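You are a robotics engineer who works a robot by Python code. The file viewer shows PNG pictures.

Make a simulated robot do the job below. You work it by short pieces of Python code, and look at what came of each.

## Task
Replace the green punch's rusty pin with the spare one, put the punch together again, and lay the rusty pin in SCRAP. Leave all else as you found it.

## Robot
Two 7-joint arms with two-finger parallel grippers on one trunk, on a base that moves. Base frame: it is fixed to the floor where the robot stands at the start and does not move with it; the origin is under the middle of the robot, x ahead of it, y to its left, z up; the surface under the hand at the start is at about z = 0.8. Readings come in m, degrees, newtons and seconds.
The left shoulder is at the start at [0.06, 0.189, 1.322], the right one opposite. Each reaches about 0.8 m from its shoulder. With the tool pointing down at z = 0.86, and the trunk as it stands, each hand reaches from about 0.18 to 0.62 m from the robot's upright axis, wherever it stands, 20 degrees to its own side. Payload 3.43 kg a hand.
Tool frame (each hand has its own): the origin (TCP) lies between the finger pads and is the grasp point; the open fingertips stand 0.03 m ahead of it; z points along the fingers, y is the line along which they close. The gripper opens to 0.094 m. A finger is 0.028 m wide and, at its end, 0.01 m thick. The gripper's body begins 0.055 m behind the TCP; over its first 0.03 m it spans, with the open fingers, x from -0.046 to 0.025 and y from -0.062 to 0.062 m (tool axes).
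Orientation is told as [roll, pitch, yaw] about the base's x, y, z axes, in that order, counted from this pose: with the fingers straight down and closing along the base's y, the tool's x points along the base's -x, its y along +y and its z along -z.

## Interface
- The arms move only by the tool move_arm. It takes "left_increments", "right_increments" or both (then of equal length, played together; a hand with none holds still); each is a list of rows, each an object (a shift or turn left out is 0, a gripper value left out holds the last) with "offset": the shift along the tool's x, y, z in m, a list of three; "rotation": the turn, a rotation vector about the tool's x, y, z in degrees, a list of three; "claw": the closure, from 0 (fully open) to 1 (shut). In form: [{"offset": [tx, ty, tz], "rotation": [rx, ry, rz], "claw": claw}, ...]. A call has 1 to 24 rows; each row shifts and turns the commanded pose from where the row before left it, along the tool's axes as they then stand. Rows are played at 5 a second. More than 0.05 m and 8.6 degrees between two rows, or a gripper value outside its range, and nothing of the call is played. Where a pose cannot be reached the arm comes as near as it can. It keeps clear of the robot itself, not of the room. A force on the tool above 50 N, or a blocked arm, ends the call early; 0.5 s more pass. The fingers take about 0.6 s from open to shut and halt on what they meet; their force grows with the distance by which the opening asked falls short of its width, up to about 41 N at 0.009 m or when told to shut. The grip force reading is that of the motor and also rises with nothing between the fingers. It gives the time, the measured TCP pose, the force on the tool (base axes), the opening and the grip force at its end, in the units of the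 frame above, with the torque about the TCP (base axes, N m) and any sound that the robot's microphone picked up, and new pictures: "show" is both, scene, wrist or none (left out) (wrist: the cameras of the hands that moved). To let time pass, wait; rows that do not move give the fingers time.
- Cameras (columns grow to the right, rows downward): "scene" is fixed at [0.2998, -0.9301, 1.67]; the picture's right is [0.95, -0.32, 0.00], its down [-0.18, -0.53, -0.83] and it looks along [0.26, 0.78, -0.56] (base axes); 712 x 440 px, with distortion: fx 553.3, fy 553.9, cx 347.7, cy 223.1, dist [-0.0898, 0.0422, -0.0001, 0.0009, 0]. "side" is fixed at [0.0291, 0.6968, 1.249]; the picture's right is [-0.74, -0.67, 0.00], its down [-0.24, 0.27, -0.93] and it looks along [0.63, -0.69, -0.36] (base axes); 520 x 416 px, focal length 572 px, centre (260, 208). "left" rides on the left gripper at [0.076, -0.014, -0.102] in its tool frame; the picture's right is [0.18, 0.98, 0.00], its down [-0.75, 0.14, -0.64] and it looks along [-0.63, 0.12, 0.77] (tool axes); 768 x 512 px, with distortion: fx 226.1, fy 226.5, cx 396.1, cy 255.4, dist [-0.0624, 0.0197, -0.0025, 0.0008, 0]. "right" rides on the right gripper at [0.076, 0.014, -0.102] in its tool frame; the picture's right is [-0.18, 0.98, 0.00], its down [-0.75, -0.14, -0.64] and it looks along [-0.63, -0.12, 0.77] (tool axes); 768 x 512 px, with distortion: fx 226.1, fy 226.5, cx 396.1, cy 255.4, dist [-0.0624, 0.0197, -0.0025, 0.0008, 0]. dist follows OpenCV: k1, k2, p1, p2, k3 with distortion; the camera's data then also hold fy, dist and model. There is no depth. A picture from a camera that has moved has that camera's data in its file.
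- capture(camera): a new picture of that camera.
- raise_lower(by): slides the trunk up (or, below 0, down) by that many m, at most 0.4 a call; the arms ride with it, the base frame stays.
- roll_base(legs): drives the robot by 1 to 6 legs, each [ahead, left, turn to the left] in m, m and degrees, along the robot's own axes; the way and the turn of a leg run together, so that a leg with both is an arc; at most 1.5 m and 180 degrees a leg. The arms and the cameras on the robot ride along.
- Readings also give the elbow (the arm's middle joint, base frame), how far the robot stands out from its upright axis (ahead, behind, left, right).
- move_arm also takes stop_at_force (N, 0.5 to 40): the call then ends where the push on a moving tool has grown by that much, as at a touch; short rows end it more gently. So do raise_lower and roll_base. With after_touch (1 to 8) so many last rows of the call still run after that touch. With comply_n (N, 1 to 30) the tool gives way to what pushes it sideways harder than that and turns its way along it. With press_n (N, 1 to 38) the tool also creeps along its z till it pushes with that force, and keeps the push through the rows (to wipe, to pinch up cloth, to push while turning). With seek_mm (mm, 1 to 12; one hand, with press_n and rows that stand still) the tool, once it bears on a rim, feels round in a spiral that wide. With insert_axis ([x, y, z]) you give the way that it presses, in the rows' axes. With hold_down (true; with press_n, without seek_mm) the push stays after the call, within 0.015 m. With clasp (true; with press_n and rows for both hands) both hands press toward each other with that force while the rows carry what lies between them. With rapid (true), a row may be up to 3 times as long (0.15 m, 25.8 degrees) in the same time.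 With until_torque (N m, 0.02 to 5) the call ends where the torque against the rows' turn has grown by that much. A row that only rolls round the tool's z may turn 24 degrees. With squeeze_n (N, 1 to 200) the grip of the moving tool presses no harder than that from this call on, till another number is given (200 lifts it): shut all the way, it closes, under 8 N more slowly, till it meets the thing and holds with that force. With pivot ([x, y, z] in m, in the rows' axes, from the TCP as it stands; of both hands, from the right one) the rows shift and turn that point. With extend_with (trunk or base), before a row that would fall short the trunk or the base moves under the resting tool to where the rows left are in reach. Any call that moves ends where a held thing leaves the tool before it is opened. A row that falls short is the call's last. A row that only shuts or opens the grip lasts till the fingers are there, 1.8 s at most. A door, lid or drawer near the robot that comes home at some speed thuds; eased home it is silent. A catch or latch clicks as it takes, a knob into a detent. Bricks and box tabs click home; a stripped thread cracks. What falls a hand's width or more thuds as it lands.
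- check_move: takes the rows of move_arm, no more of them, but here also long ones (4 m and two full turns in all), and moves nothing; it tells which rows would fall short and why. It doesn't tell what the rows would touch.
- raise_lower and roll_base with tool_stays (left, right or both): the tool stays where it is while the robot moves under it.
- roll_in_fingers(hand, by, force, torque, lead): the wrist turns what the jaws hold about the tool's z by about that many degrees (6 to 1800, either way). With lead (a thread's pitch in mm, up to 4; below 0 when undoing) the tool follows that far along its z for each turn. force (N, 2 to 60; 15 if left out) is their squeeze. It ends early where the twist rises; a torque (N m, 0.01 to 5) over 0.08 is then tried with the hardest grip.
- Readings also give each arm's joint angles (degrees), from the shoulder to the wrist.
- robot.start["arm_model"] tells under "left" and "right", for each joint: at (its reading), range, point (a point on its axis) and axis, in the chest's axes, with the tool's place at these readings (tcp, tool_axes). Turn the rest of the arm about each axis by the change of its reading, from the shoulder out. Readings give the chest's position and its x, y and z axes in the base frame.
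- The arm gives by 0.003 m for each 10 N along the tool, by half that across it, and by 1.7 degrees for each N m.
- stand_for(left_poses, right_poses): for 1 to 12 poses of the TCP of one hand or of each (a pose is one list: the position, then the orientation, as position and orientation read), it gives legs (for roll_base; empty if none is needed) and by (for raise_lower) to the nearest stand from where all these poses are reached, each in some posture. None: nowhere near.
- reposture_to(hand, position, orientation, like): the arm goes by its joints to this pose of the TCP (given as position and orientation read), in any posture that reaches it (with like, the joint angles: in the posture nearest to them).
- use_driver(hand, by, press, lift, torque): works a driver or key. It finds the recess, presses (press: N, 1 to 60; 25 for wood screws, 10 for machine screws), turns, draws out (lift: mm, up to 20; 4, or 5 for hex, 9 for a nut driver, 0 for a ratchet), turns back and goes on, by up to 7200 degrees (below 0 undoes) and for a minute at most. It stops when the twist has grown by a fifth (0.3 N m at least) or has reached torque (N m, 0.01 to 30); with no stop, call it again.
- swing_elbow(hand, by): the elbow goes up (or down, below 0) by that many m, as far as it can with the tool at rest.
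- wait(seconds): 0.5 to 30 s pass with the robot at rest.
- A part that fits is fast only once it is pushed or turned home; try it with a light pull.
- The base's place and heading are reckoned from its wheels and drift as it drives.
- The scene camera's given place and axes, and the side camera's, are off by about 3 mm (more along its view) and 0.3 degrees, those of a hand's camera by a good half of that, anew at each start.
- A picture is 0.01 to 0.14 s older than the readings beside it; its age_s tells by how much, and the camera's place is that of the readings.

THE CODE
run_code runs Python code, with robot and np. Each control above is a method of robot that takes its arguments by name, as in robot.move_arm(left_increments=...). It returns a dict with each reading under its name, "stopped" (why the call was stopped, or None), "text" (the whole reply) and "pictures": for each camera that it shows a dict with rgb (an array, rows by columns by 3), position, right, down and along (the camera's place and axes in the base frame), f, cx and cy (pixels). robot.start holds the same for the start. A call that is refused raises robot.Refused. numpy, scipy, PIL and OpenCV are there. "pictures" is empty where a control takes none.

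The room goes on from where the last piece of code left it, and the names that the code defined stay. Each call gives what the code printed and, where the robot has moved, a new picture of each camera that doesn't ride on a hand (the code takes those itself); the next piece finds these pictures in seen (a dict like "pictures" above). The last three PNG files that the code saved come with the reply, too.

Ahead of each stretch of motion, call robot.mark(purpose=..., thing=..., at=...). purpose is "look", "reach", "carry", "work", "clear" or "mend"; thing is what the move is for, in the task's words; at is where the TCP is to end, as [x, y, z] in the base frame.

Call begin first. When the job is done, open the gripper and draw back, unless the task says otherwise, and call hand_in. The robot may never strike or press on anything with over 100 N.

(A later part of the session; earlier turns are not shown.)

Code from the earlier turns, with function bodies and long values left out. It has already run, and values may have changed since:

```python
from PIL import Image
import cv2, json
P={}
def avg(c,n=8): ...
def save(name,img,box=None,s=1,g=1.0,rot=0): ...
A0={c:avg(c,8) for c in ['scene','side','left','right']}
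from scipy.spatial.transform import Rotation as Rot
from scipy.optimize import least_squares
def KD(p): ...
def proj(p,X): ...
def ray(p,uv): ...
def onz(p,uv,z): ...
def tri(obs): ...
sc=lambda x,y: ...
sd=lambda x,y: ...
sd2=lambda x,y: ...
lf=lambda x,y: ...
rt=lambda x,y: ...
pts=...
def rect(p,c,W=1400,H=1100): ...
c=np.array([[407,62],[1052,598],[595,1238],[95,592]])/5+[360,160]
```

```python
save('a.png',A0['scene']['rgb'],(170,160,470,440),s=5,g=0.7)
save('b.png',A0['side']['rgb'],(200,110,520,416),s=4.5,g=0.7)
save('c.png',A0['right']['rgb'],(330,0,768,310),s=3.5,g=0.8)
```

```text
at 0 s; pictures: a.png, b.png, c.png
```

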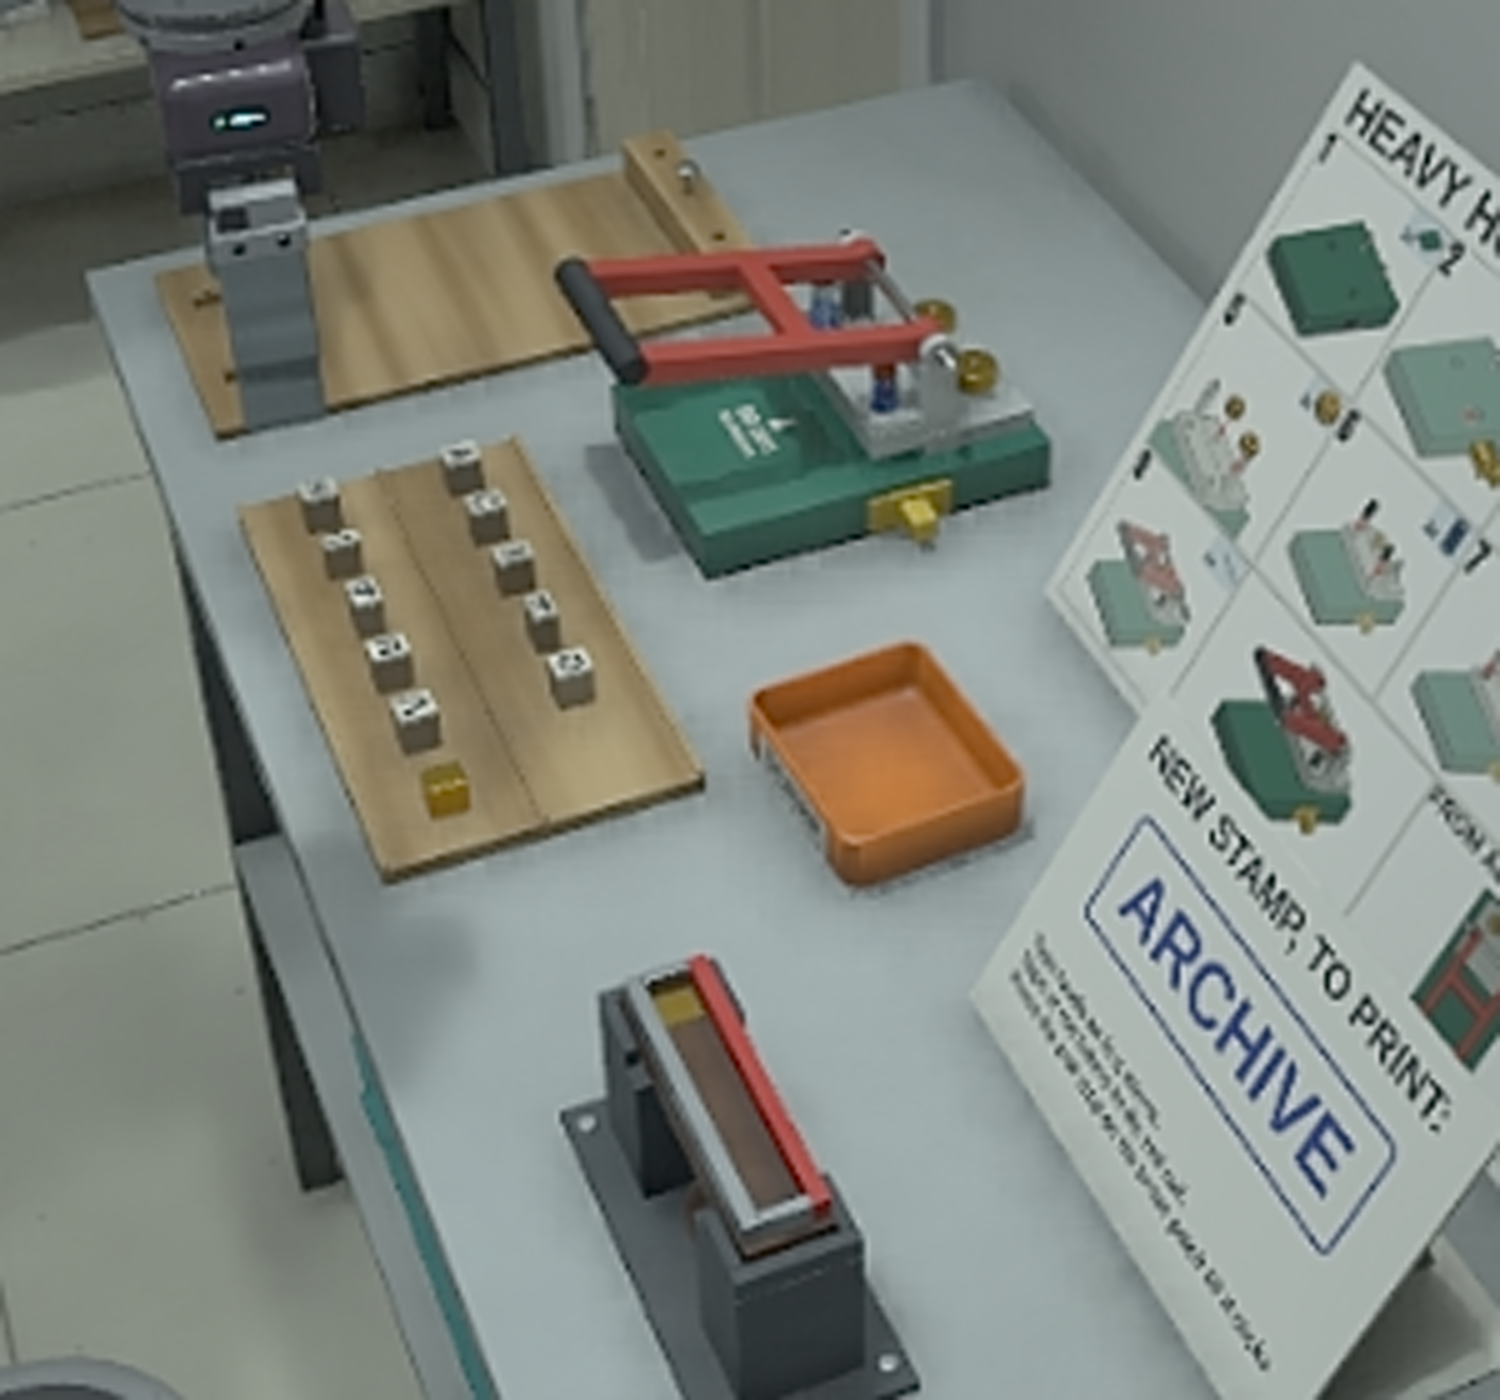

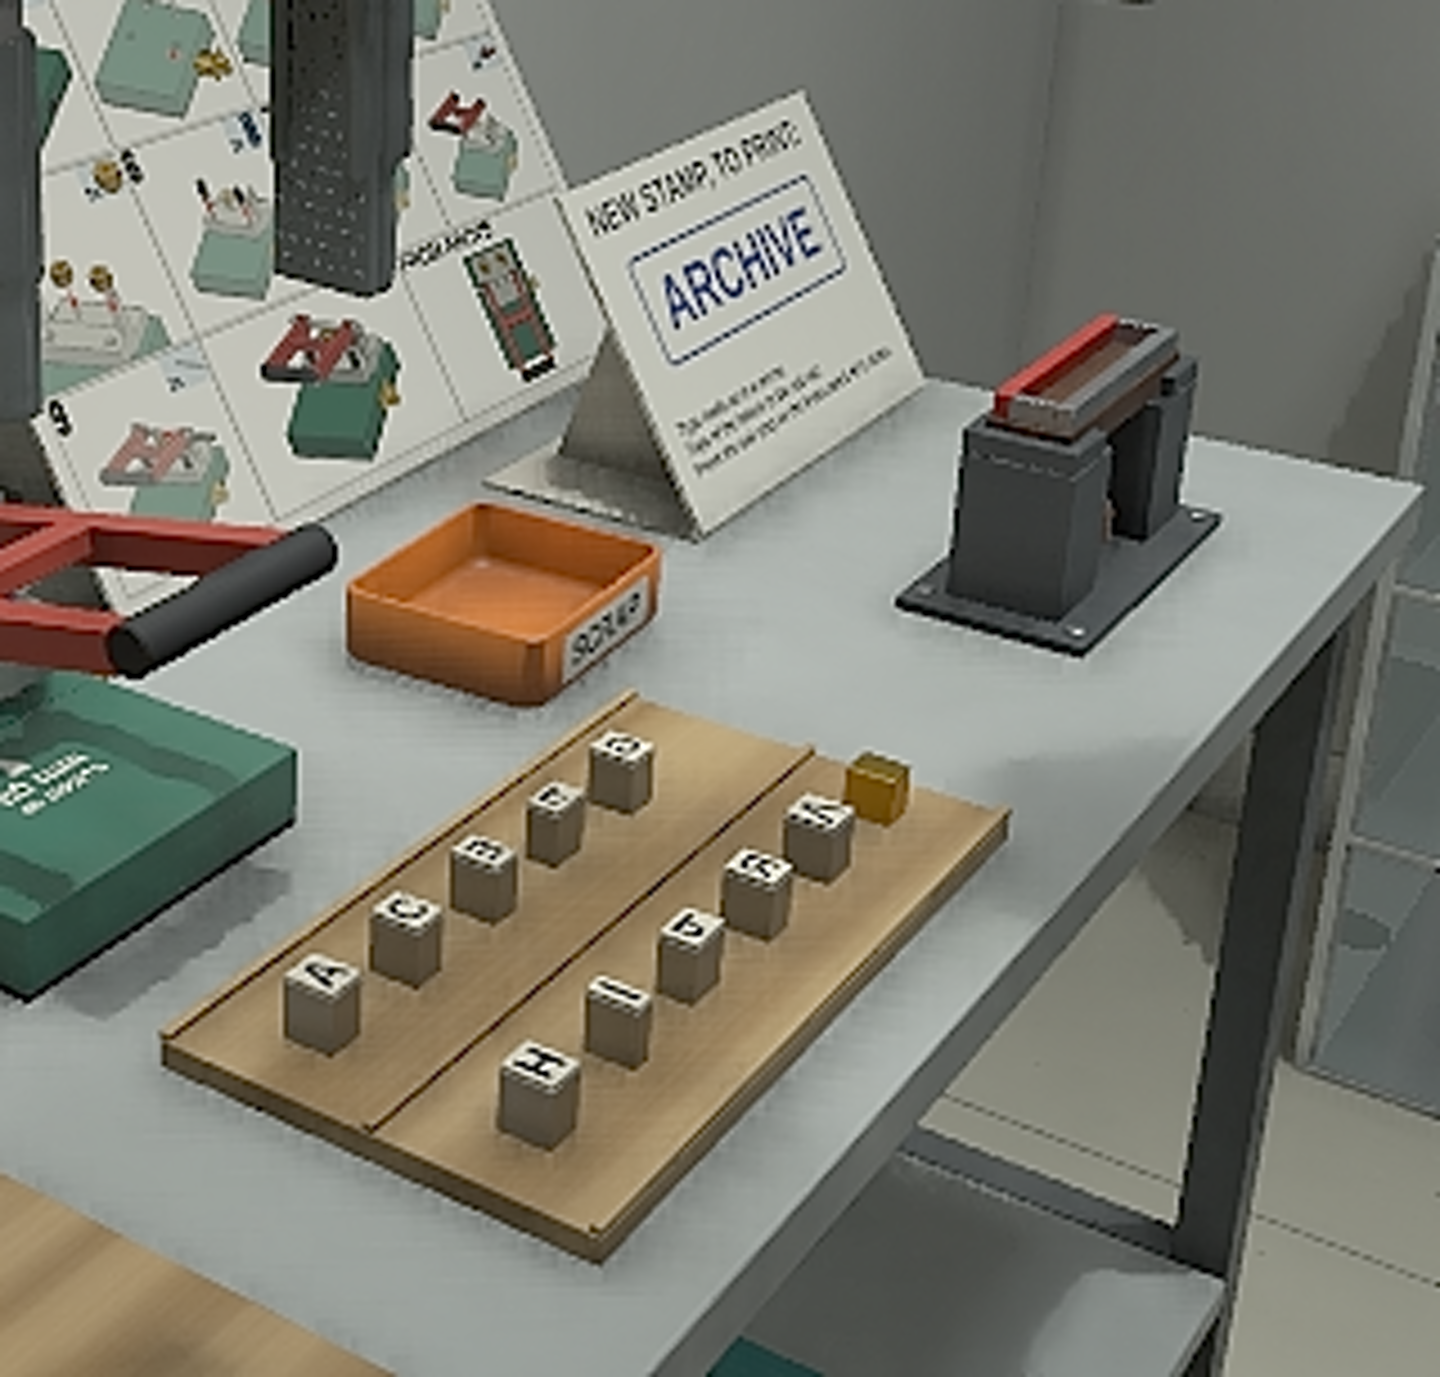

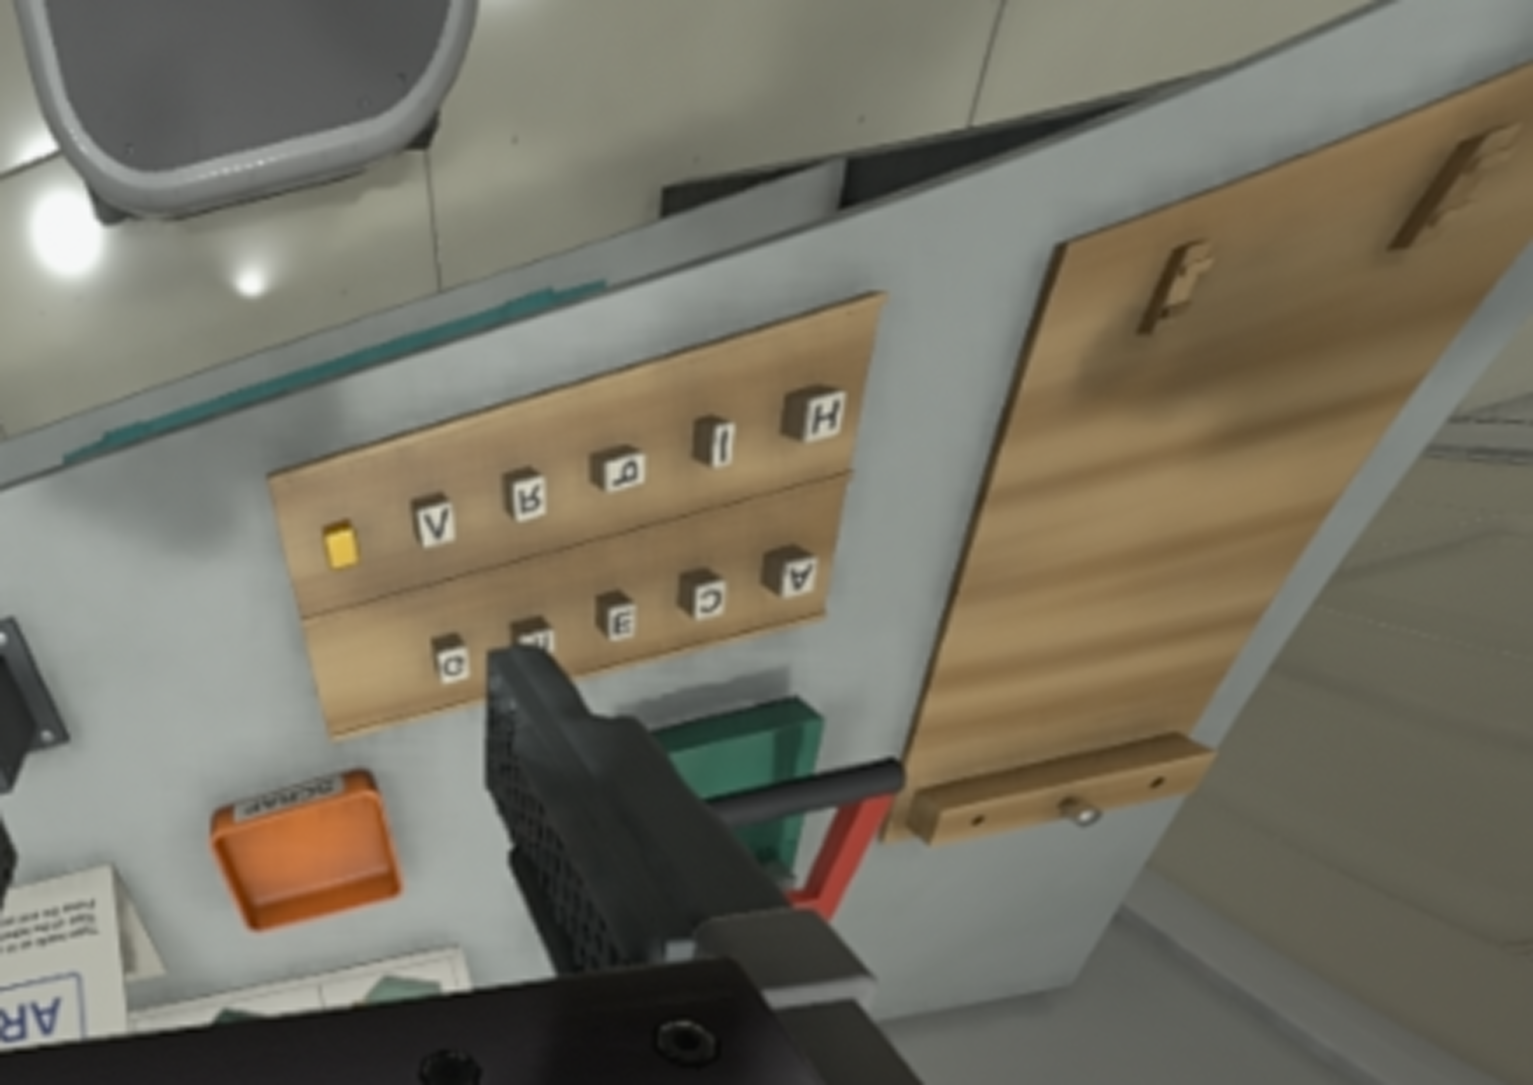

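```python
def corr(p,v):
    # v: shift (cam axes) and rotvec (cam axes)
    K,D,R,C=KD(p); q=dict(p)
    R2=Rot.from_rotvec(v[3:6]).as_matrix()@R
    q['position']=C+R.T@v[:3]; q['right'],q['down'],q['along']=R2
    return q
S=lambda x,y:('scene',(170+x/5-.5,160+y/5-.5))
S1=lambda x,y:('scene',(270+x/10-.5,180+y/10-.5))
D_=lambda x,y:('side',(200+x/4.5-.5,110+y/4.5-.5))
D1=lambda x,y:('side',(105+x/8-.5,200+y/8-.5))
D2=lambda x,y:('side',(x/7-.5,290+y/7-.5))
L_=lambda x,y:('left',(x/2-.5,y/2-.5))
R_=lambda x,y:('right',(330+x/3.5-.5,y/3.5-.5))
R1=lambda x,y:('right',(x/2-.5,y/2-.5))
OBS={
'H':[S(318,489),D_(539,1062),L_(614,233),R_(824,417)],
'I':[S(341,540),D_(618,991),L_(553,228),R_(722,444)],
'P':[S(364,592),D_(690,926),L_(496,223),R_(625,471)],
'R':[S(388,648),D_(757,865),L_(435,217),R_(529,498)],
'V':[S(414,705),D_(818,809),L_(373,212),R_(436,525)],
'A':[S(461,452),D_(322,972),L_(626,332),R_(799,577)],
'C':[S(486,503),D_(406,910),L_(575,328),R_(708,599)],
'E':[S(512,554),D_(484,851),L_(522,324),R_(622,621)],
'G':[S(570,663),D_(621,746),L_(418,317),R_(453,664)],
'bnrt':[S1(410,872),D1(1288,613),L_(527,417)],
'bnlt':[S1(225,572),D1(808,920),L_(679,424),R_(823,717)],
'spare':[S1(375,135),D2(416,258),L_(818,531),R_(1087,816)],
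'holeL':[S1(319,105),D2(174,481),L_(861,525),R_(1157,783)],
'holeR':[S1(436,272),D2(652,224),L_(772,519),R_(978,820)],
'scr1':[S(586,1124),D_(1076,632),L_(14,147),R1(660,364)],
'scr2':[D_(925,592),L_(128,263),R1(687,421)],
'tabNL':[S(86,273),L_(1022,166)],
'tabNR':[D_(1420,486),R1(405,373)],
'postBL':[S(1045,592),R_(461,950)],
'postTL':[S(1357,62),('side',(150+66/7-.5,60+243/7-.5))],
'cardBL':[S(972,992),D_(703,532),L_(232,382),R_(110,866)],
'cardTL':[S(1168,692),D_(562,195),L_(142,537)],
'boardNR':[S(219,432),L_(756,190),R_(1066,246)],
'boardNL':[S(157,275),L_(973,215)],
'rodL':[S1(688,266),D1(258,388)],
'rodR':[S1(905,522),D1(762,158)],
'hanR':[S1(262,540),D1(1330,250),L_(491,448)],
'hanL':[S1(143,345),D1(985,440),R_(900,775)],
'bnrb':[S1(415,960),D1(1283,745)],
'bnlb':[D1(808,1062),R_(797,697)],
'rackNLt':[S1(245,85),D2(92,588),R_(1213,750)],
'rackNRt':[D2(806,198),R_(937,808)],
'trayFL':[S(915,643),L_(438,460),R_(400,892)],
'trayNL':[S(753,697),D_(535,645),R_(372,783)],
'trayNR':[S(845,842),D_(657,548),R_(213,828)],
'trayFR':[S(1022,778),D_(480,505),R_(254,928)],
}
cams=['scene','side','left','right']; names=list(OBS)
sig={'scene':[.003,.003,.005]+[np.radians(.3)]*3,'side':[.003,.003,.005]+[np.radians(.3)]*3,'left':[.0017,.0017,.0025]+[np.radians(.17)]*3,'right':[.0017,.0017,.0025]+[np.radians(.17)]*3}
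X0=np.array([tri([(A0[c],uv) for c,uv in OBS[n]])[0] for n in names])
def res(x):
    cs={c:corr(A0[c],x[6*i:6*i+6]) for i,c in enumerate(cams)}
    X=x[24:].reshape(-1,3); r=[x[6*i:6*i+6]/sig[c] for i,c in enumerate(cams)]
    for j,n in enumerate(names):
        for c,uv in OBS[n]: r.append((proj(cs[c],X[j])[0]-uv)/0.4)
    return np.concatenate(r)
o=least_squares(res,np.r_[np.zeros(24),X0.ravel()],x_scale=1e-3,loss='soft_l1')
CC={c:o.x[6*i:6*i+6] for i,c in enumerate(cams)}
for c in cams: print(c,CC[c][:3]*1e3,np.degrees(CC[c][3:]))
B0={c:corr(A0[c],CC[c]) for c in cams}
W={n:o.x[24:].reshape(-1,3)[j] for j,n in enumerate(names)}
for n in names: print(n,W[n],[np.round(proj(B0[c],W[n])[0]-uv,1).tolist() for c,uv in OBS[n]])
for z in (0,0.15,0.3): print('base front',z,onz(B0['right'],R_(290,188)[1],z),onz(B0['right'],R_(470,20)[1],z))
print('leg L',onz(B0['right'],R_(663,187)[1],0),onz(B0['scene'],S(303,1190)[1],0))
```

```text
scene [-0.345  -0.4261  4.5271] [-0.2478  0.2739 -0.0632]
side [-2.234   2.7551 -6.9858] [ 0.1002 -0.0648  0.3613]
left [-0.365  -0.7764 -6.7523] [0.1152 0.0091 0.0193]
right [-0.5188  1.3911  1.8477] [-0.0054  0.0663 -0.0958]
H [0.3738 0.2069 0.8276] [[0.2, -0.1], [-0.2, 0.1], [-0.3, -0.1], [0.0, -0.1]]
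I [0.3778 0.1625 0.8275] [[0.0, -0.2], [0.1, -0.1], [0.3, -0.2], [-0.1, 0.2]]
P [0.3819 0.1195 0.8274] [[0.1, -0.2], [-0.1, 0.3], [-0.3, -0.1], [0.1, 0.1]]
R [0.3859 0.0751 0.8277] [[0.1, -0.2], [0.2, 0.2], [-0.1, 0.2], [0.0, -0.0]]
V [0.3904 0.0309 0.8282] [[0.3, -0.1], [0.2, -0.0], [0.1, -0.0], [0.0, -0.0]]
A [0.4474 0.2138 0.8276] [[-0.1, 0.1], [0.1, -0.0], [0.1, 0.1], [0.0, 0.0]]
C [0.4517 0.1699 0.8266] [[0.1, -0.1], [0.0, 0.2], [-0.3, -0.0], [0.2, 0.1]]
E [0.4555 0.1259 0.8271] [[0.1, -0.2], [0.1, 0.1], [0.0, -0.1], [-0.1, 0.0]]
G [0.4642 0.038  0.8272] [[0.2, -0.1], [0.0, 0.1], [0.0, -0.3], [0.1, 0.2]]
bnrt [0.5483 0.1123 0.8242] [[-0.1, 0.0], [-0.2, 0.0], [-0.2, -0.1]]
bnlt [0.5349 0.251  0.824 ] [[-0.3, 0.0], [-0.1, 0.2], [-4.7, 1.6], [0.1, -0.2]]
spare [0.6221 0.4182 0.8465] [[-0.1, 0.1], [0.2, 0.2], [0.1, 0.2], [0.0, 0.4]]
holeL [0.6178 0.4688 0.8289] [[-0.0, 0.2], [-0.1, -0.4], [0.4, -0.4], [-0.2, -0.1]]
holeR [0.627  0.369  0.8288] [[0.2, -0.1], [0.0, -0.2], [0.9, -0.5], [-0.2, 0.0]]
scr1 [ 0.4123 -0.2053  0.8027] [[0.3, -0.1], [-0.2, -0.2], [0.1, -0.5], [-0.1, -0.1]]
scr2 [ 0.4765 -0.1998  0.8026] [[-0.1, -0.5], [0.2, -0.1], [-0.2, -0.2]]
tabNL [0.2783 0.4999 0.7961] [[0.2, -0.0], [0.0, -0.1]]
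tabNR [ 0.3705 -0.4714  0.7972] [[0.1, 0.0], [0.1, 0.1]]
postBL [0.7023 0.046  0.802 ] [[0.2, -0.7], [-0.2, -0.8]]
postTL [0.8531 0.0614 1.0612] [[0.1, -0.4], [0.1, 0.2]]
cardBL [ 0.5782 -0.1895  0.803 ] [[-0.2, 0.3], [0.2, -0.6], [0.2, 0.9], [-0.0, -0.3]]
cardTL [ 0.6606 -0.1832  0.939 ] [[-0.2, 0.2], [-1.0, 0.2], [-0.2, 0.2]]
boardNR [0.3322 0.3068 0.8018] [[-0.1, 0.3], [-0.2, 0.9], [0.1, -0.3]]
boardNL [0.3152 0.4749 0.802 ] [[-0.7, 0.1], [-0.0, 0.2]]
rodL [0.6685 0.262  0.8858] [[0.0, -0.0], [0.0, 0.0]]
rodR [0.681  0.1269 0.8873] [[-0.2, 0.7], [-0.2, -0.2]]
hanR [0.5217 0.1312 0.9165] [[0.2, 0.1], [0.2, -0.6], [0.5, -0.2]]
hanL [0.5132 0.2284 0.9154] [[-0.6, -0.5], [-0.4, -0.2], [-1.1, -0.5]]
bnrb [0.5483 0.1131 0.7954] [[-0.1, 0.2], [-0.1, -0.1]]
bnlb [0.5358 0.2513 0.7956] [[-0.1, -0.1], [-0.1, -0.4]]
rackNLt [0.601  0.4913 0.8274] [[0.1, -0.0], [0.1, 0.1], [0.1, 0.3]]
rackNRt [0.6159 0.3422 0.8263] [[0.1, 0.2], [0.1, 0.6]]
trayFL [0.6207 0.0045 0.8227] [[0.2, 0.2], [-0.3, 0.3], [1.2, -0.6]]
trayNL [ 0.5369 -0.0102  0.8246] [[-0.2, 0.6], [0.1, 0.0], [0.3, 1.9]]
trayNR [ 0.5494 -0.111   0.8262] [[0.1, -0.2], [0.8, 1.0], [0.1, 1.5]]
trayFR [ 0.6334 -0.0996  0.8264] [[-0.3, 0.2], [-0.1, -0.0], [-0.0, 0.3]]
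base front 0 [0.2221 0.031  0.    ] [0.122  0.2411 0.    ]
base front 0.15 [0.2279 0.0216 0.15  ] [0.14   0.2062 0.15  ]
base front 0.3 [0.2338 0.0123 0.3   ] [0.1581 0.1712 0.3   ]
leg L [0.2999 0.4678 0.    ] [0.2995 0.4683 0.    ]
at 0 s; pictures: none, as the robot has not moved
```

```python
print('shelf',tri([(B0['scene'],S(237,845)[1]),(B0['right'],R_(843,160)[1])]))
for z in (0.2,0.25,0.3,0.35): print(z,[onz(B0['scene'],uv,z) for uv in [(170,432),(195,435),(207,439)]])
YAW=5.4
Rz=lambda a:Rot.from_euler('z',a,degrees=True).as_matrix()
RP=Rz(YAW); O=np.array([0.6748,0.1945,0.8865])
toP=lambda X:(np.array(X)-O)@RP
frP=lambda x:O+RP@np.array(x,float)
for n in names: print(n,toP(W[n]))
R0=np.diag([-1.,1,-1])
def Rof(e): return Rot.from_euler('xyz',e,degrees=True).as_matrix()@R0
def eof(R): return Rot.from_matrix(R@R0.T).as_euler('xyz',degrees=True)
def RT(pitch=0,spin=0,roll=0,yaw=None):
    # pitch>0: fingers lean forward (+u). spin about the tool's axis first
    return Rz(YAW if yaw is None else yaw)@Rot.from_euler('y',-pitch,degrees=True).as_matrix()@Rot.from_euler('x',roll,degrees=True).as_matrix()@Rz(spin)@R0
def pose(tip,R,d=0.025): return list(frP(tip)-R[:,2]*d)+list(eof(R))
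for pitch in (0,15,30):
    Lp=[pose([-0.025,-0.04,-0.012],RT(pitch)),pose([-0.03,0.227,-0.04],RT(pitch)),pose([-0.11,-0.24,-0.06],RT(pitch)),pose([-0.07,0,0.012],RT(-10,90)),pose([-0.15,0.22,-0.07],RT(0,90))]
    Rp=[pose([0,-0.072,0],RT(pitch,90)),pose([0,-0.21,0],RT(pitch,90))]
    print(pitch,robot.stand_for(left_poses=Lp,right_poses=Rp)['text'])
    print(pitch,'R only',robot.stand_for(right_poses=Rp)['text'])
save('a.png',A0['scene']['rgb'],(0,0,356,440),s=3,g=0.55)
save('b.png',A0['side']['rgb'],(150,0,520,220),s=4,g=0.6)
```

```text
shelf (array([0.3011, 0.4596, 0.3642]), [array([-0.1,  0. ]), array([-0. ,  0.1])])
0.2 [array([0.1006, 0.2259, 0.2   ]), array([0.1739, 0.1916, 0.2   ]), array([0.2075, 0.1661, 0.2   ])]
0.25 [array([0.1074, 0.1867, 0.25  ]), array([0.1782, 0.1535, 0.25  ]), array([0.2107, 0.1289, 0.25  ])]
0.3 [array([0.1142, 0.1474, 0.3   ]), array([0.1825, 0.1154, 0.3   ]), array([0.2139, 0.0916, 0.3   ])]
0.35 [array([0.121 , 0.1082, 0.35  ]), array([0.1869, 0.0774, 0.35  ]), array([0.2171, 0.0544, 0.35  ])]
H [-0.2985  0.0407 -0.0589]
I [-0.2987 -0.0039 -0.059 ]
P [-0.2986 -0.0471 -0.0591]
R [-0.2989 -0.0917 -0.0588]
V [-0.2986 -0.1361 -0.0583]
A [-0.2246  0.0406 -0.0589]
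C [-0.2245 -0.0035 -0.0599]
E [-0.2248 -0.0476 -0.0594]
G [-0.2244 -0.136  -0.0593]
bnrt [-0.1337 -0.0699 -0.0623]
bnlt [-0.134   0.0695 -0.0625]
spare [-0.0314  0.2277 -0.04  ]
holeL [-0.0309  0.2784 -0.0576]
holeR [-0.0312  0.1782 -0.0577]
scr1 [-0.2989 -0.3734 -0.0838]
scr2 [-0.2345 -0.3739 -0.0839]
tabNL [-0.366   0.3414 -0.0904]
tabNR [-0.3657 -0.6343 -0.0893]
postBL [ 0.0134 -0.1504 -0.0845]
postTL [ 0.165  -0.1493  0.1747]
cardBL [-0.1323 -0.3732 -0.0835]
cardTL [-0.0497 -0.3747  0.0525]
boardNR [-0.3306  0.144  -0.0847]
boardNL [-0.3316  0.313  -0.0845]
rodL [ 0.      0.0678 -0.0007]
rodR [-0.0002 -0.0679  0.0008]
hanR [-0.1583 -0.0487  0.03  ]
hanL [-0.1577  0.049   0.0289]
bnrb [-0.1336 -0.0692 -0.0911]
bnlb [-0.133   0.0697 -0.0909]
rackNLt [-0.0456  0.3025 -0.0591]
rackNRt [-0.0447  0.1526 -0.0602]
trayFL [-0.0717 -0.1841 -0.0638]
trayNL [-0.1565 -0.1908 -0.0619]
trayNR [-0.1536 -0.2924 -0.0603]
trayFR [-0.0689 -0.2889 -0.0601]
0 legs: [[0.375, 0.075, 0.0]]
by: 0.0
0 R only legs: [[0.225, 0.15, 0.0]]
by: 0.0
15 legs: [[0.3, 0.0, 0.0]]
by: 0.0
15 R only legs: [[0.225, 0.075, 0.0]]
by: 0.0
30 legs: [[0.225, 0.0, 0.0]]
by: 0.0
30 R only legs: [[0.15, 0.15, 0.0]]
by: 0.0
at 0 s; pictures: scene, side, a.png, b.png
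```

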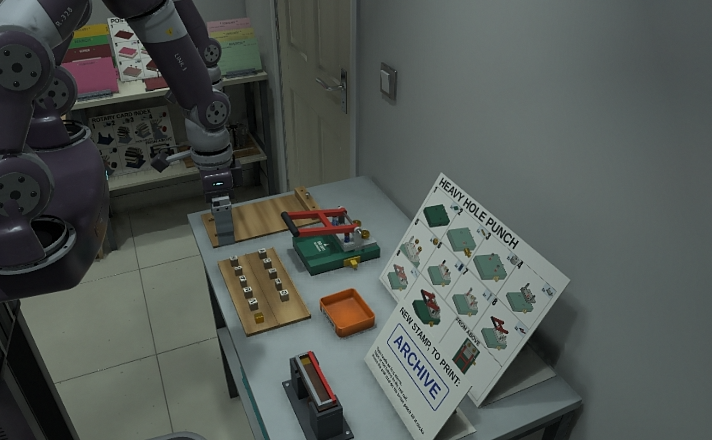

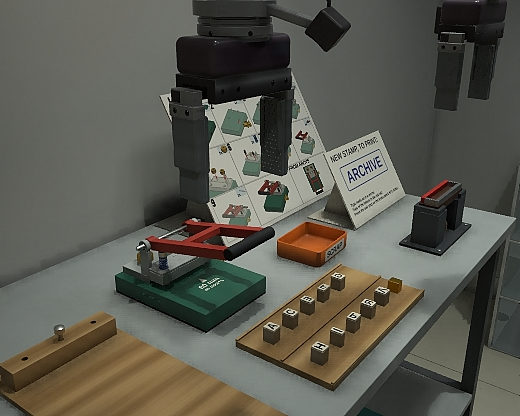

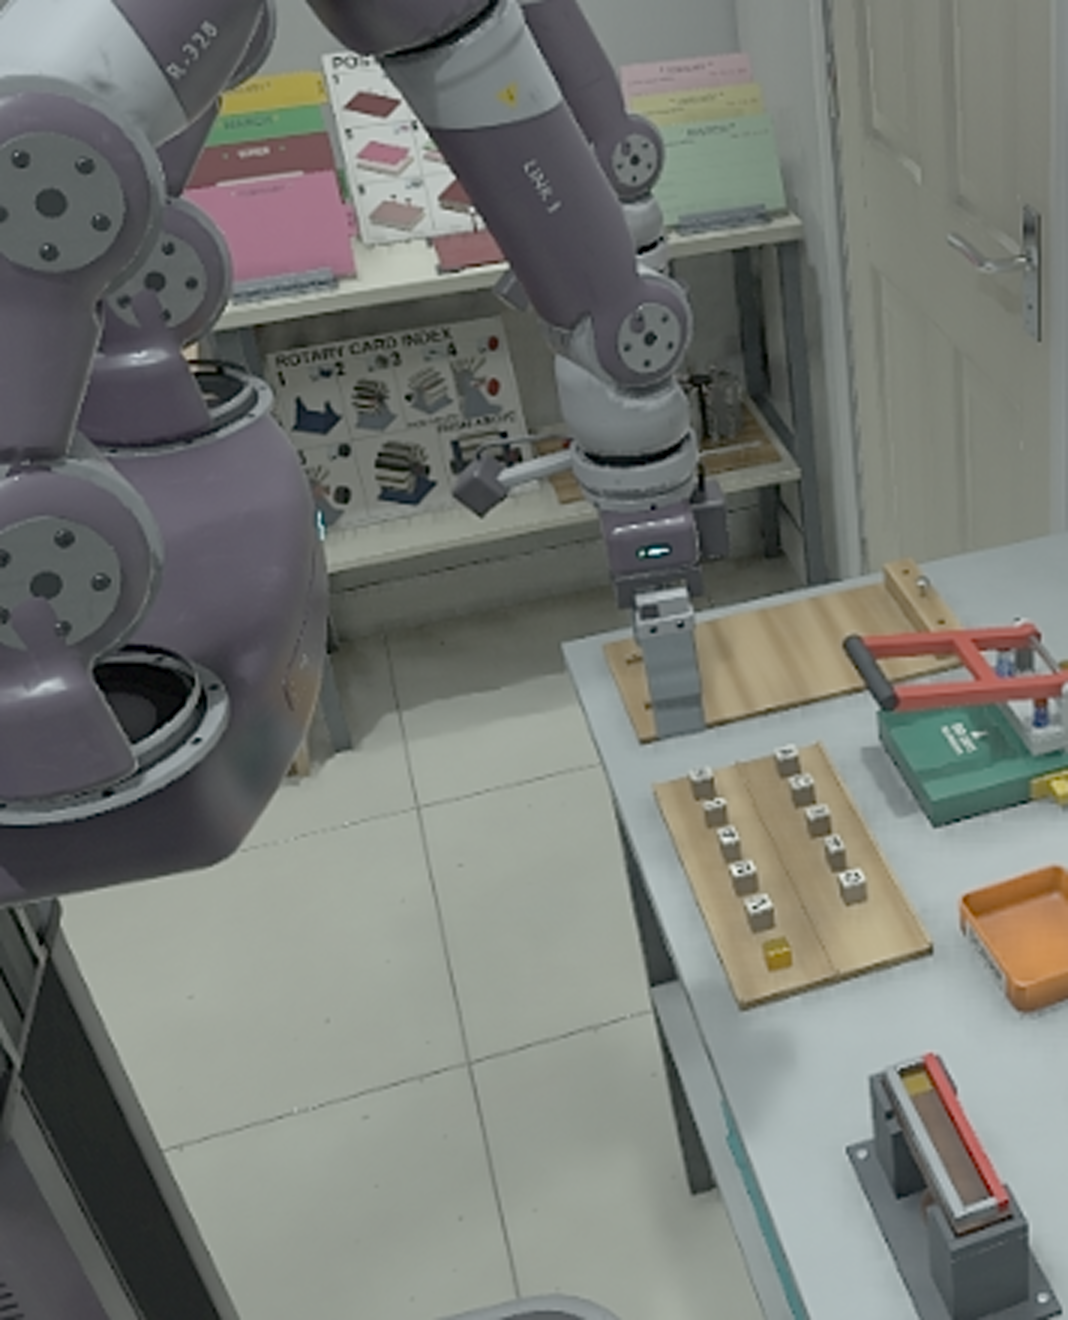

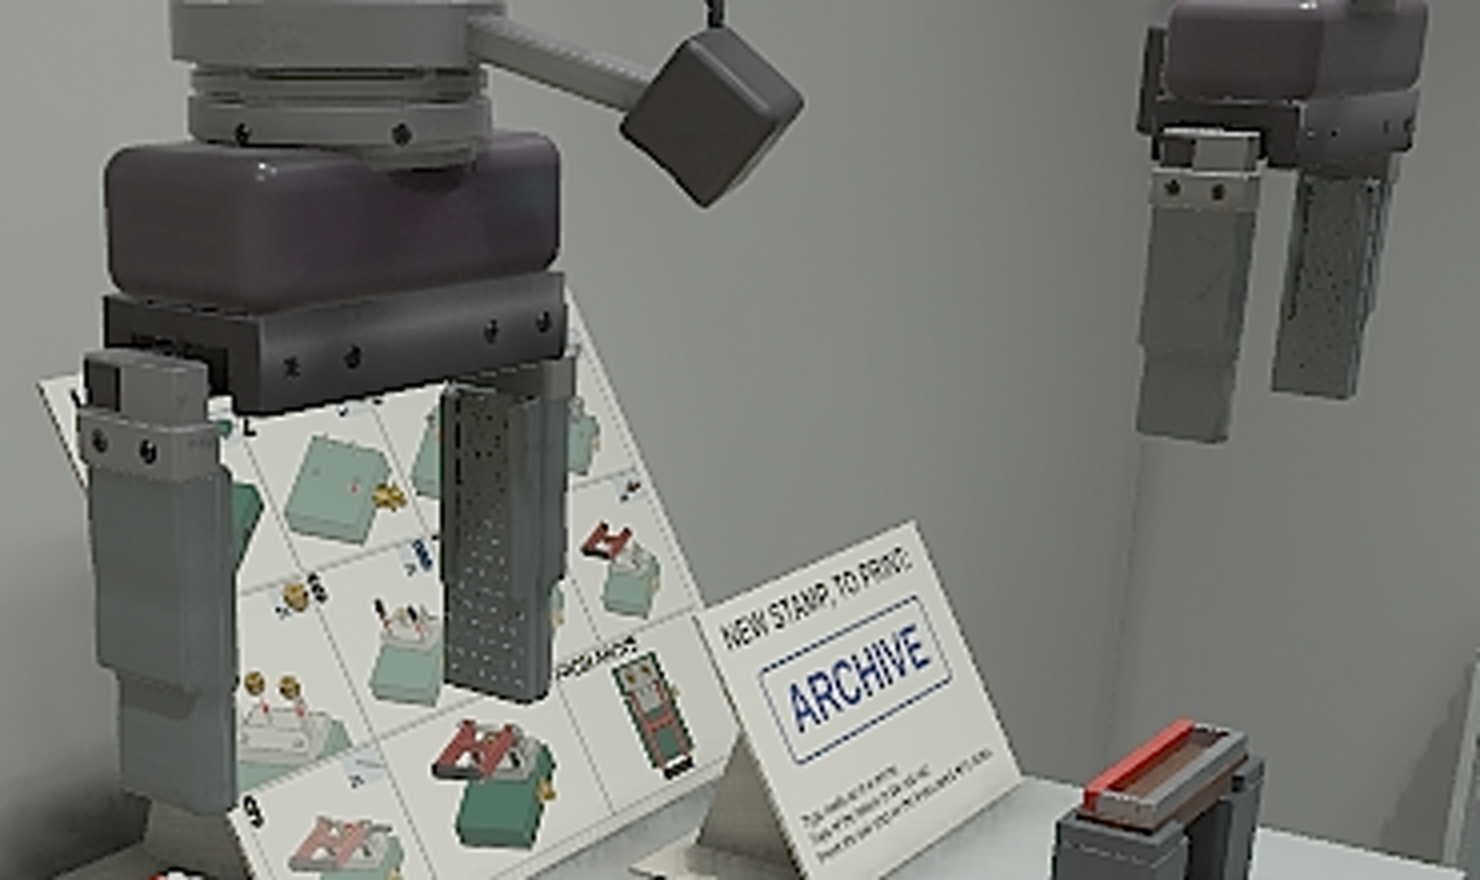

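```python
save('a.png',A0['left']['rgb'],(235,0,385,60),s=10,g=0.7)
save('b.png',A0['right']['rgb'],(325,0,475,75),s=10,g=0.7)
save('c.png',A0['side']['rgb'],(340,300,520,416),s=8,g=0.55)
```

```text
at 0 s; pictures: a.png, b.png, c.png
```

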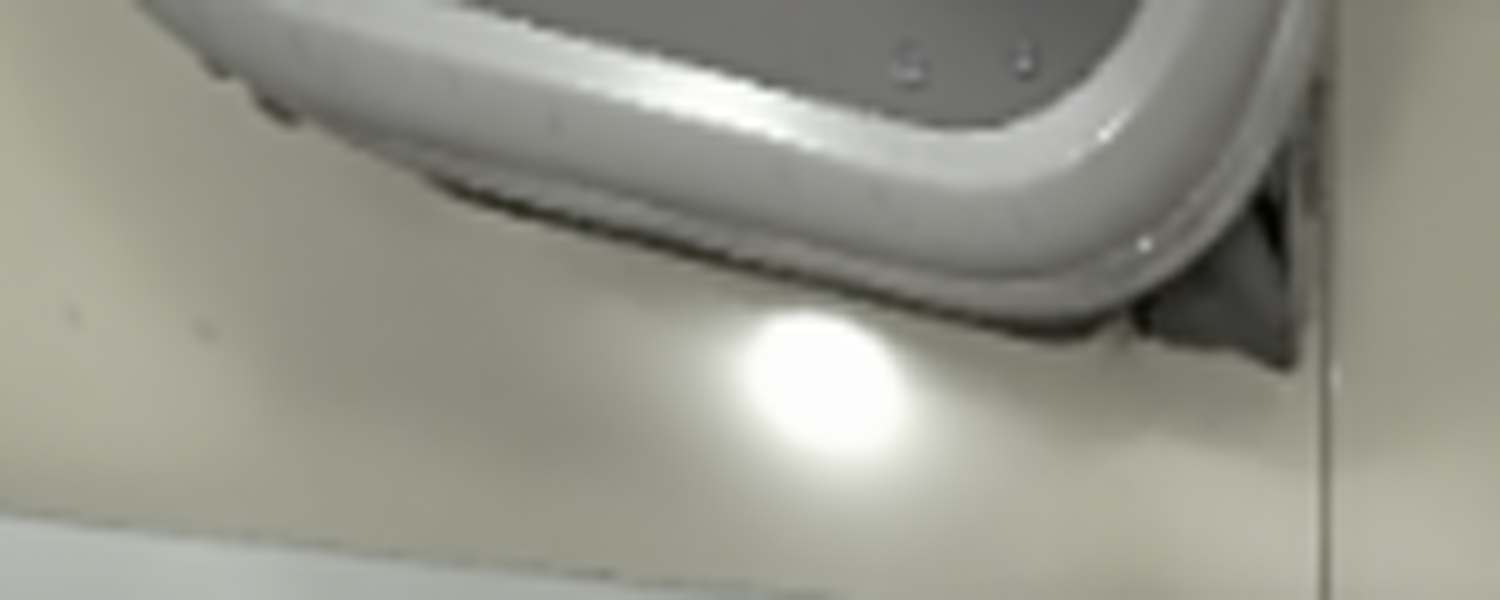

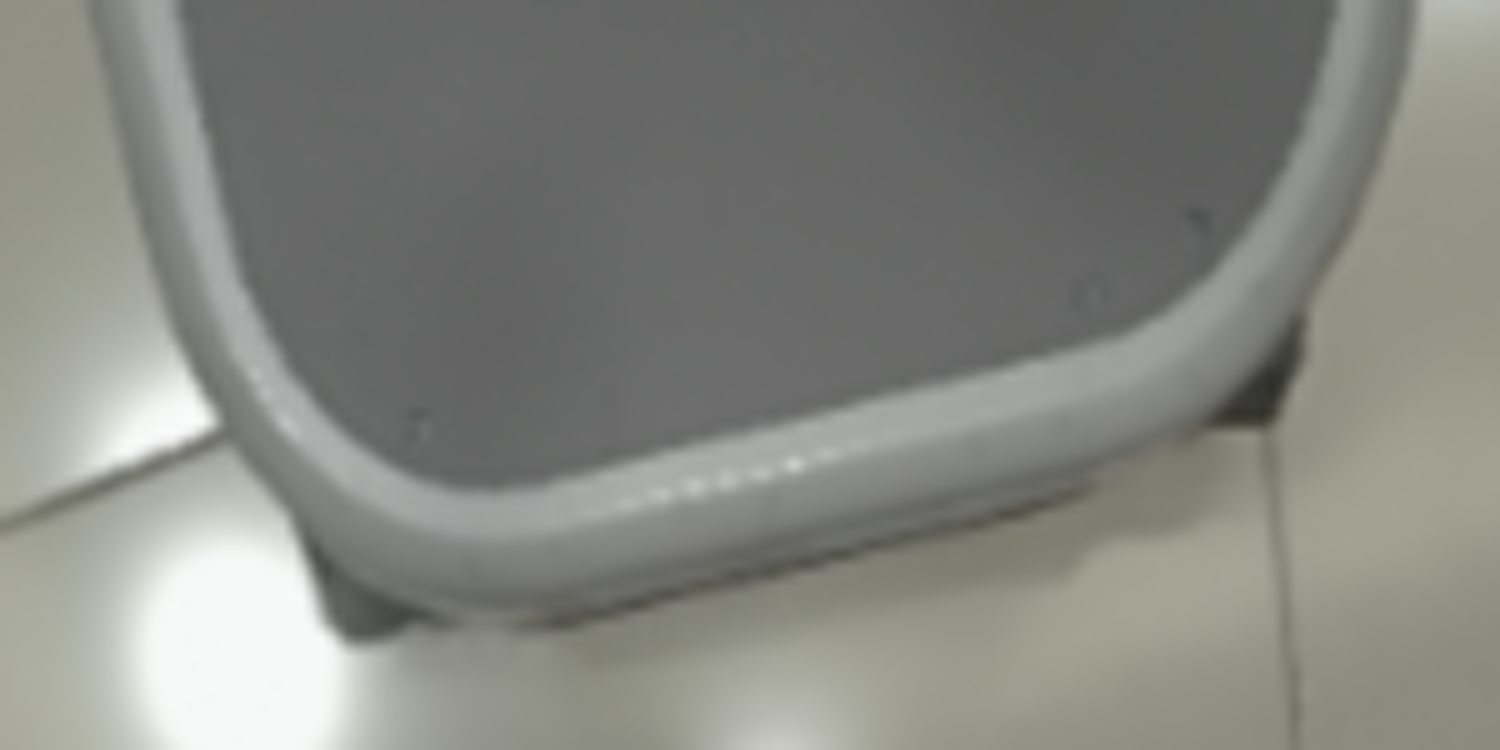

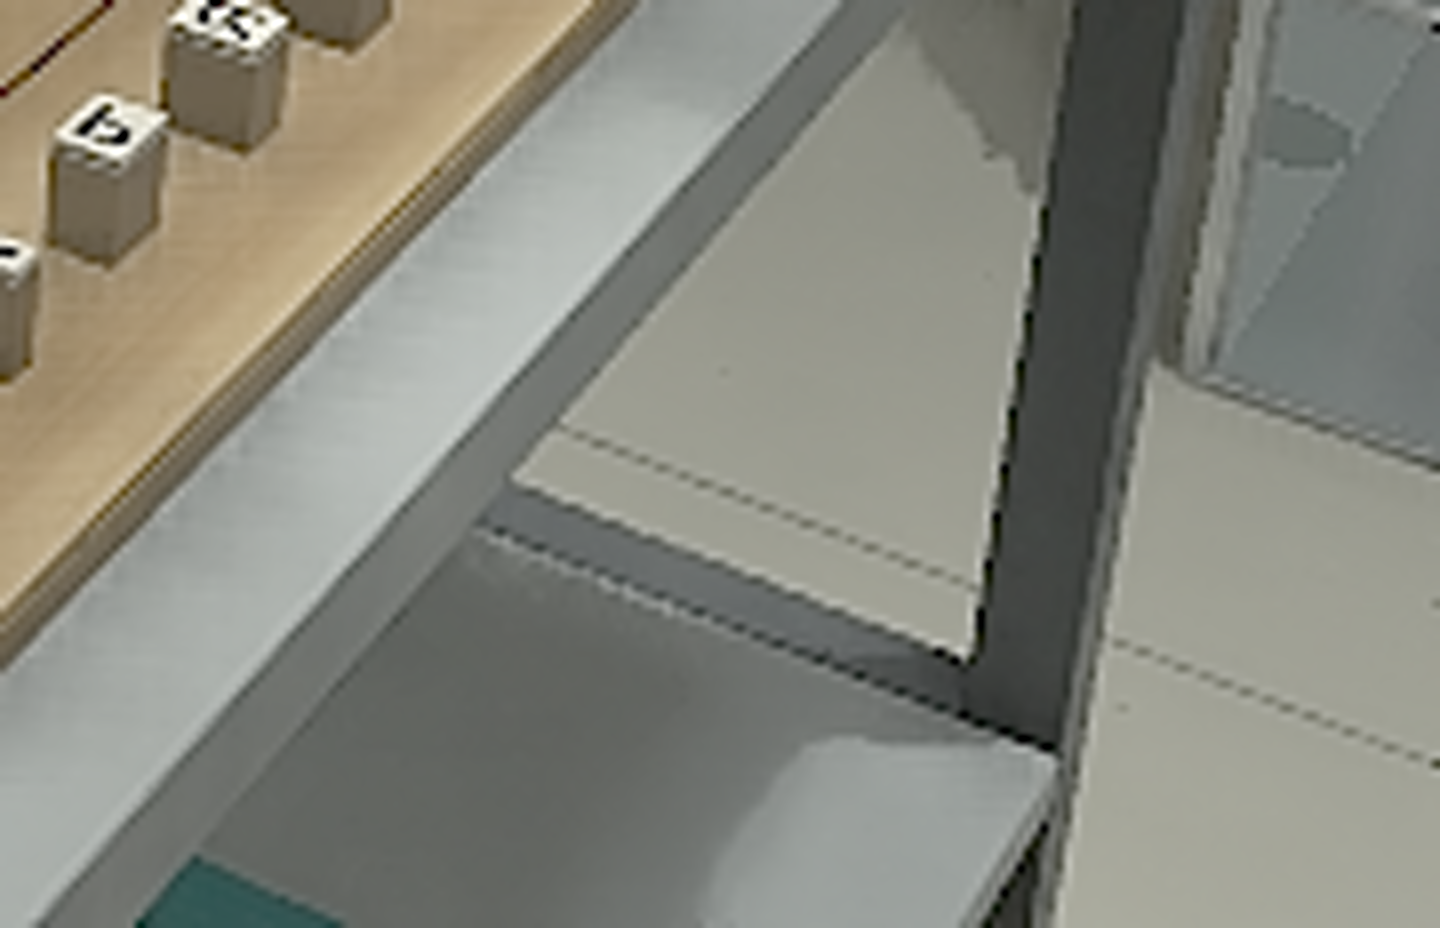

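```python
def uvz(box,s,x,y): return (box[0]+x/s-.5,box[1]+y/s-.5)
for a,b in [((908,65),(1090,295)),((1022,55),(1198,222)),((1290,368),(1275,425))]:
    print(tri([(B0['left'],uvz((235,0),10,*a)),(B0['right'],uvz((325,0),10,*b))]))
def onplane(p,uv,P0,n):
    C,d=ray(p,uv); return C+d*((np.array(P0)-C)@n)/(d@n)
for q in [(1060,765),(1000,850),(1020,855),(965,925),(945,925)]:
    print(q,onplane(B0['side'],uvz((340,300),8,*q),[0.3011,0.4596,0.36],RP[:,0]))
print(toP([0.3011,0.4596,0.3642]),toP([0,0,0]))
for q in [(318,520),(322,650),(235,850),(300,740)]:
    print('chest',q,[onplane(B0['scene'],uvz((0,0),3,*q),[0,y,0],np.array([0,1.,0])) for y in (0,-0.15)])
print('column',[onplane(B0['scene'],uvz((0,0),3,*q),[0,y,0],np.array([0,1.,0])) for q in [(62,910),(262,1310)] for y in (0.1,-0.1)])
AM=robot.start['arm_model']
def fk(h,q,full=False):
    m=AM[h]; R=np.eye(3); t=np.zeros(3); pts=[]
    for i in range(7):
        a=np.array(m['axis'][i]); a=a/np.linalg.norm(a); p=np.array(m['point'][i])
        pts.append(R@p+t)
        Ri=Rot.from_rotvec(a*np.radians(q[i]-m['at'][i])).as_matrix()
        t=R@(p-Ri@p)+t; R=R@Ri
    T=R@np.array(m['tcp'])+t; Rt=R@np.array(m['tool_axes']).T
    return (T,Rt,pts) if full else (T,Rt)
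def ik(h,p,R,chest,head,q0=None):
    Rc=Rz(head); pc=Rc.T@(np.array(p)-chest); Rr=Rc.T@R
    m=AM[h]; lo,hi=np.array(m['range']).T; q0=np.array(m['at'] if q0 is None else q0,float)
    def f(q):
        T,Rt=fk(h,q); return np.r_[(T-pc)*1000,np.degrees(Rot.from_matrix(Rt@Rr.T).as_rotvec())*3,(q-q0)*0.003]
    o=least_squares(f,np.clip(q0,lo+1.1,hi-1.1),bounds=(lo+1,hi-1)); return o.x,np.linalg.norm(o.fun[:6])
```

```text
(array([0.1859, 0.0908, 0.2373]), [array([ 0. , -0.3]), array([-0. ,  0.2])])
(array([0.1769, 0.1251, 0.2399]), [array([ 0. , -0.8]), array([-0. ,  0.7])])
(array([0.2185, 0.1861, 0.0416]), [array([-0.,  0.]), array([ 0., -0.])])
(1060, 765) [ 0.3869 -0.4478  0.3453]
(1000, 850) [ 0.3816 -0.3919  0.3524]
(1020, 855) [ 0.384  -0.4172  0.3332]
(965, 925) [ 0.3791 -0.3658  0.3439]
(945, 925) [ 0.377  -0.3432  0.3598]
[-0.3471  0.2991 -0.5223] [-0.6901 -0.1301 -0.8865]
chest (318, 520) [array([0.1632, 0.    , 1.2132]), array([ 0.1855, -0.15  ,  1.2868])]
chest (322, 650) [array([0.1454, 0.    , 1.1268]), array([ 0.1705, -0.15  ,  1.2144])]
chest (235, 850) [array([0.0588, 0.    , 0.9916]), array([ 0.098 , -0.15  ,  1.1012])]
chest (300, 740) [array([0.1175, 0.    , 1.0656]), array([ 0.1472, -0.15  ,  1.1631])]
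column [array([-0.0913,  0.1   ,  0.8957]), array([-0.0149, -0.1   ,  1.0462]), array([-0.0797,  0.1   ,  0.4269]), array([-0.0056, -0.1   ,  0.6687])]
at 0 s; pictures: none, as the robot has not moved
```

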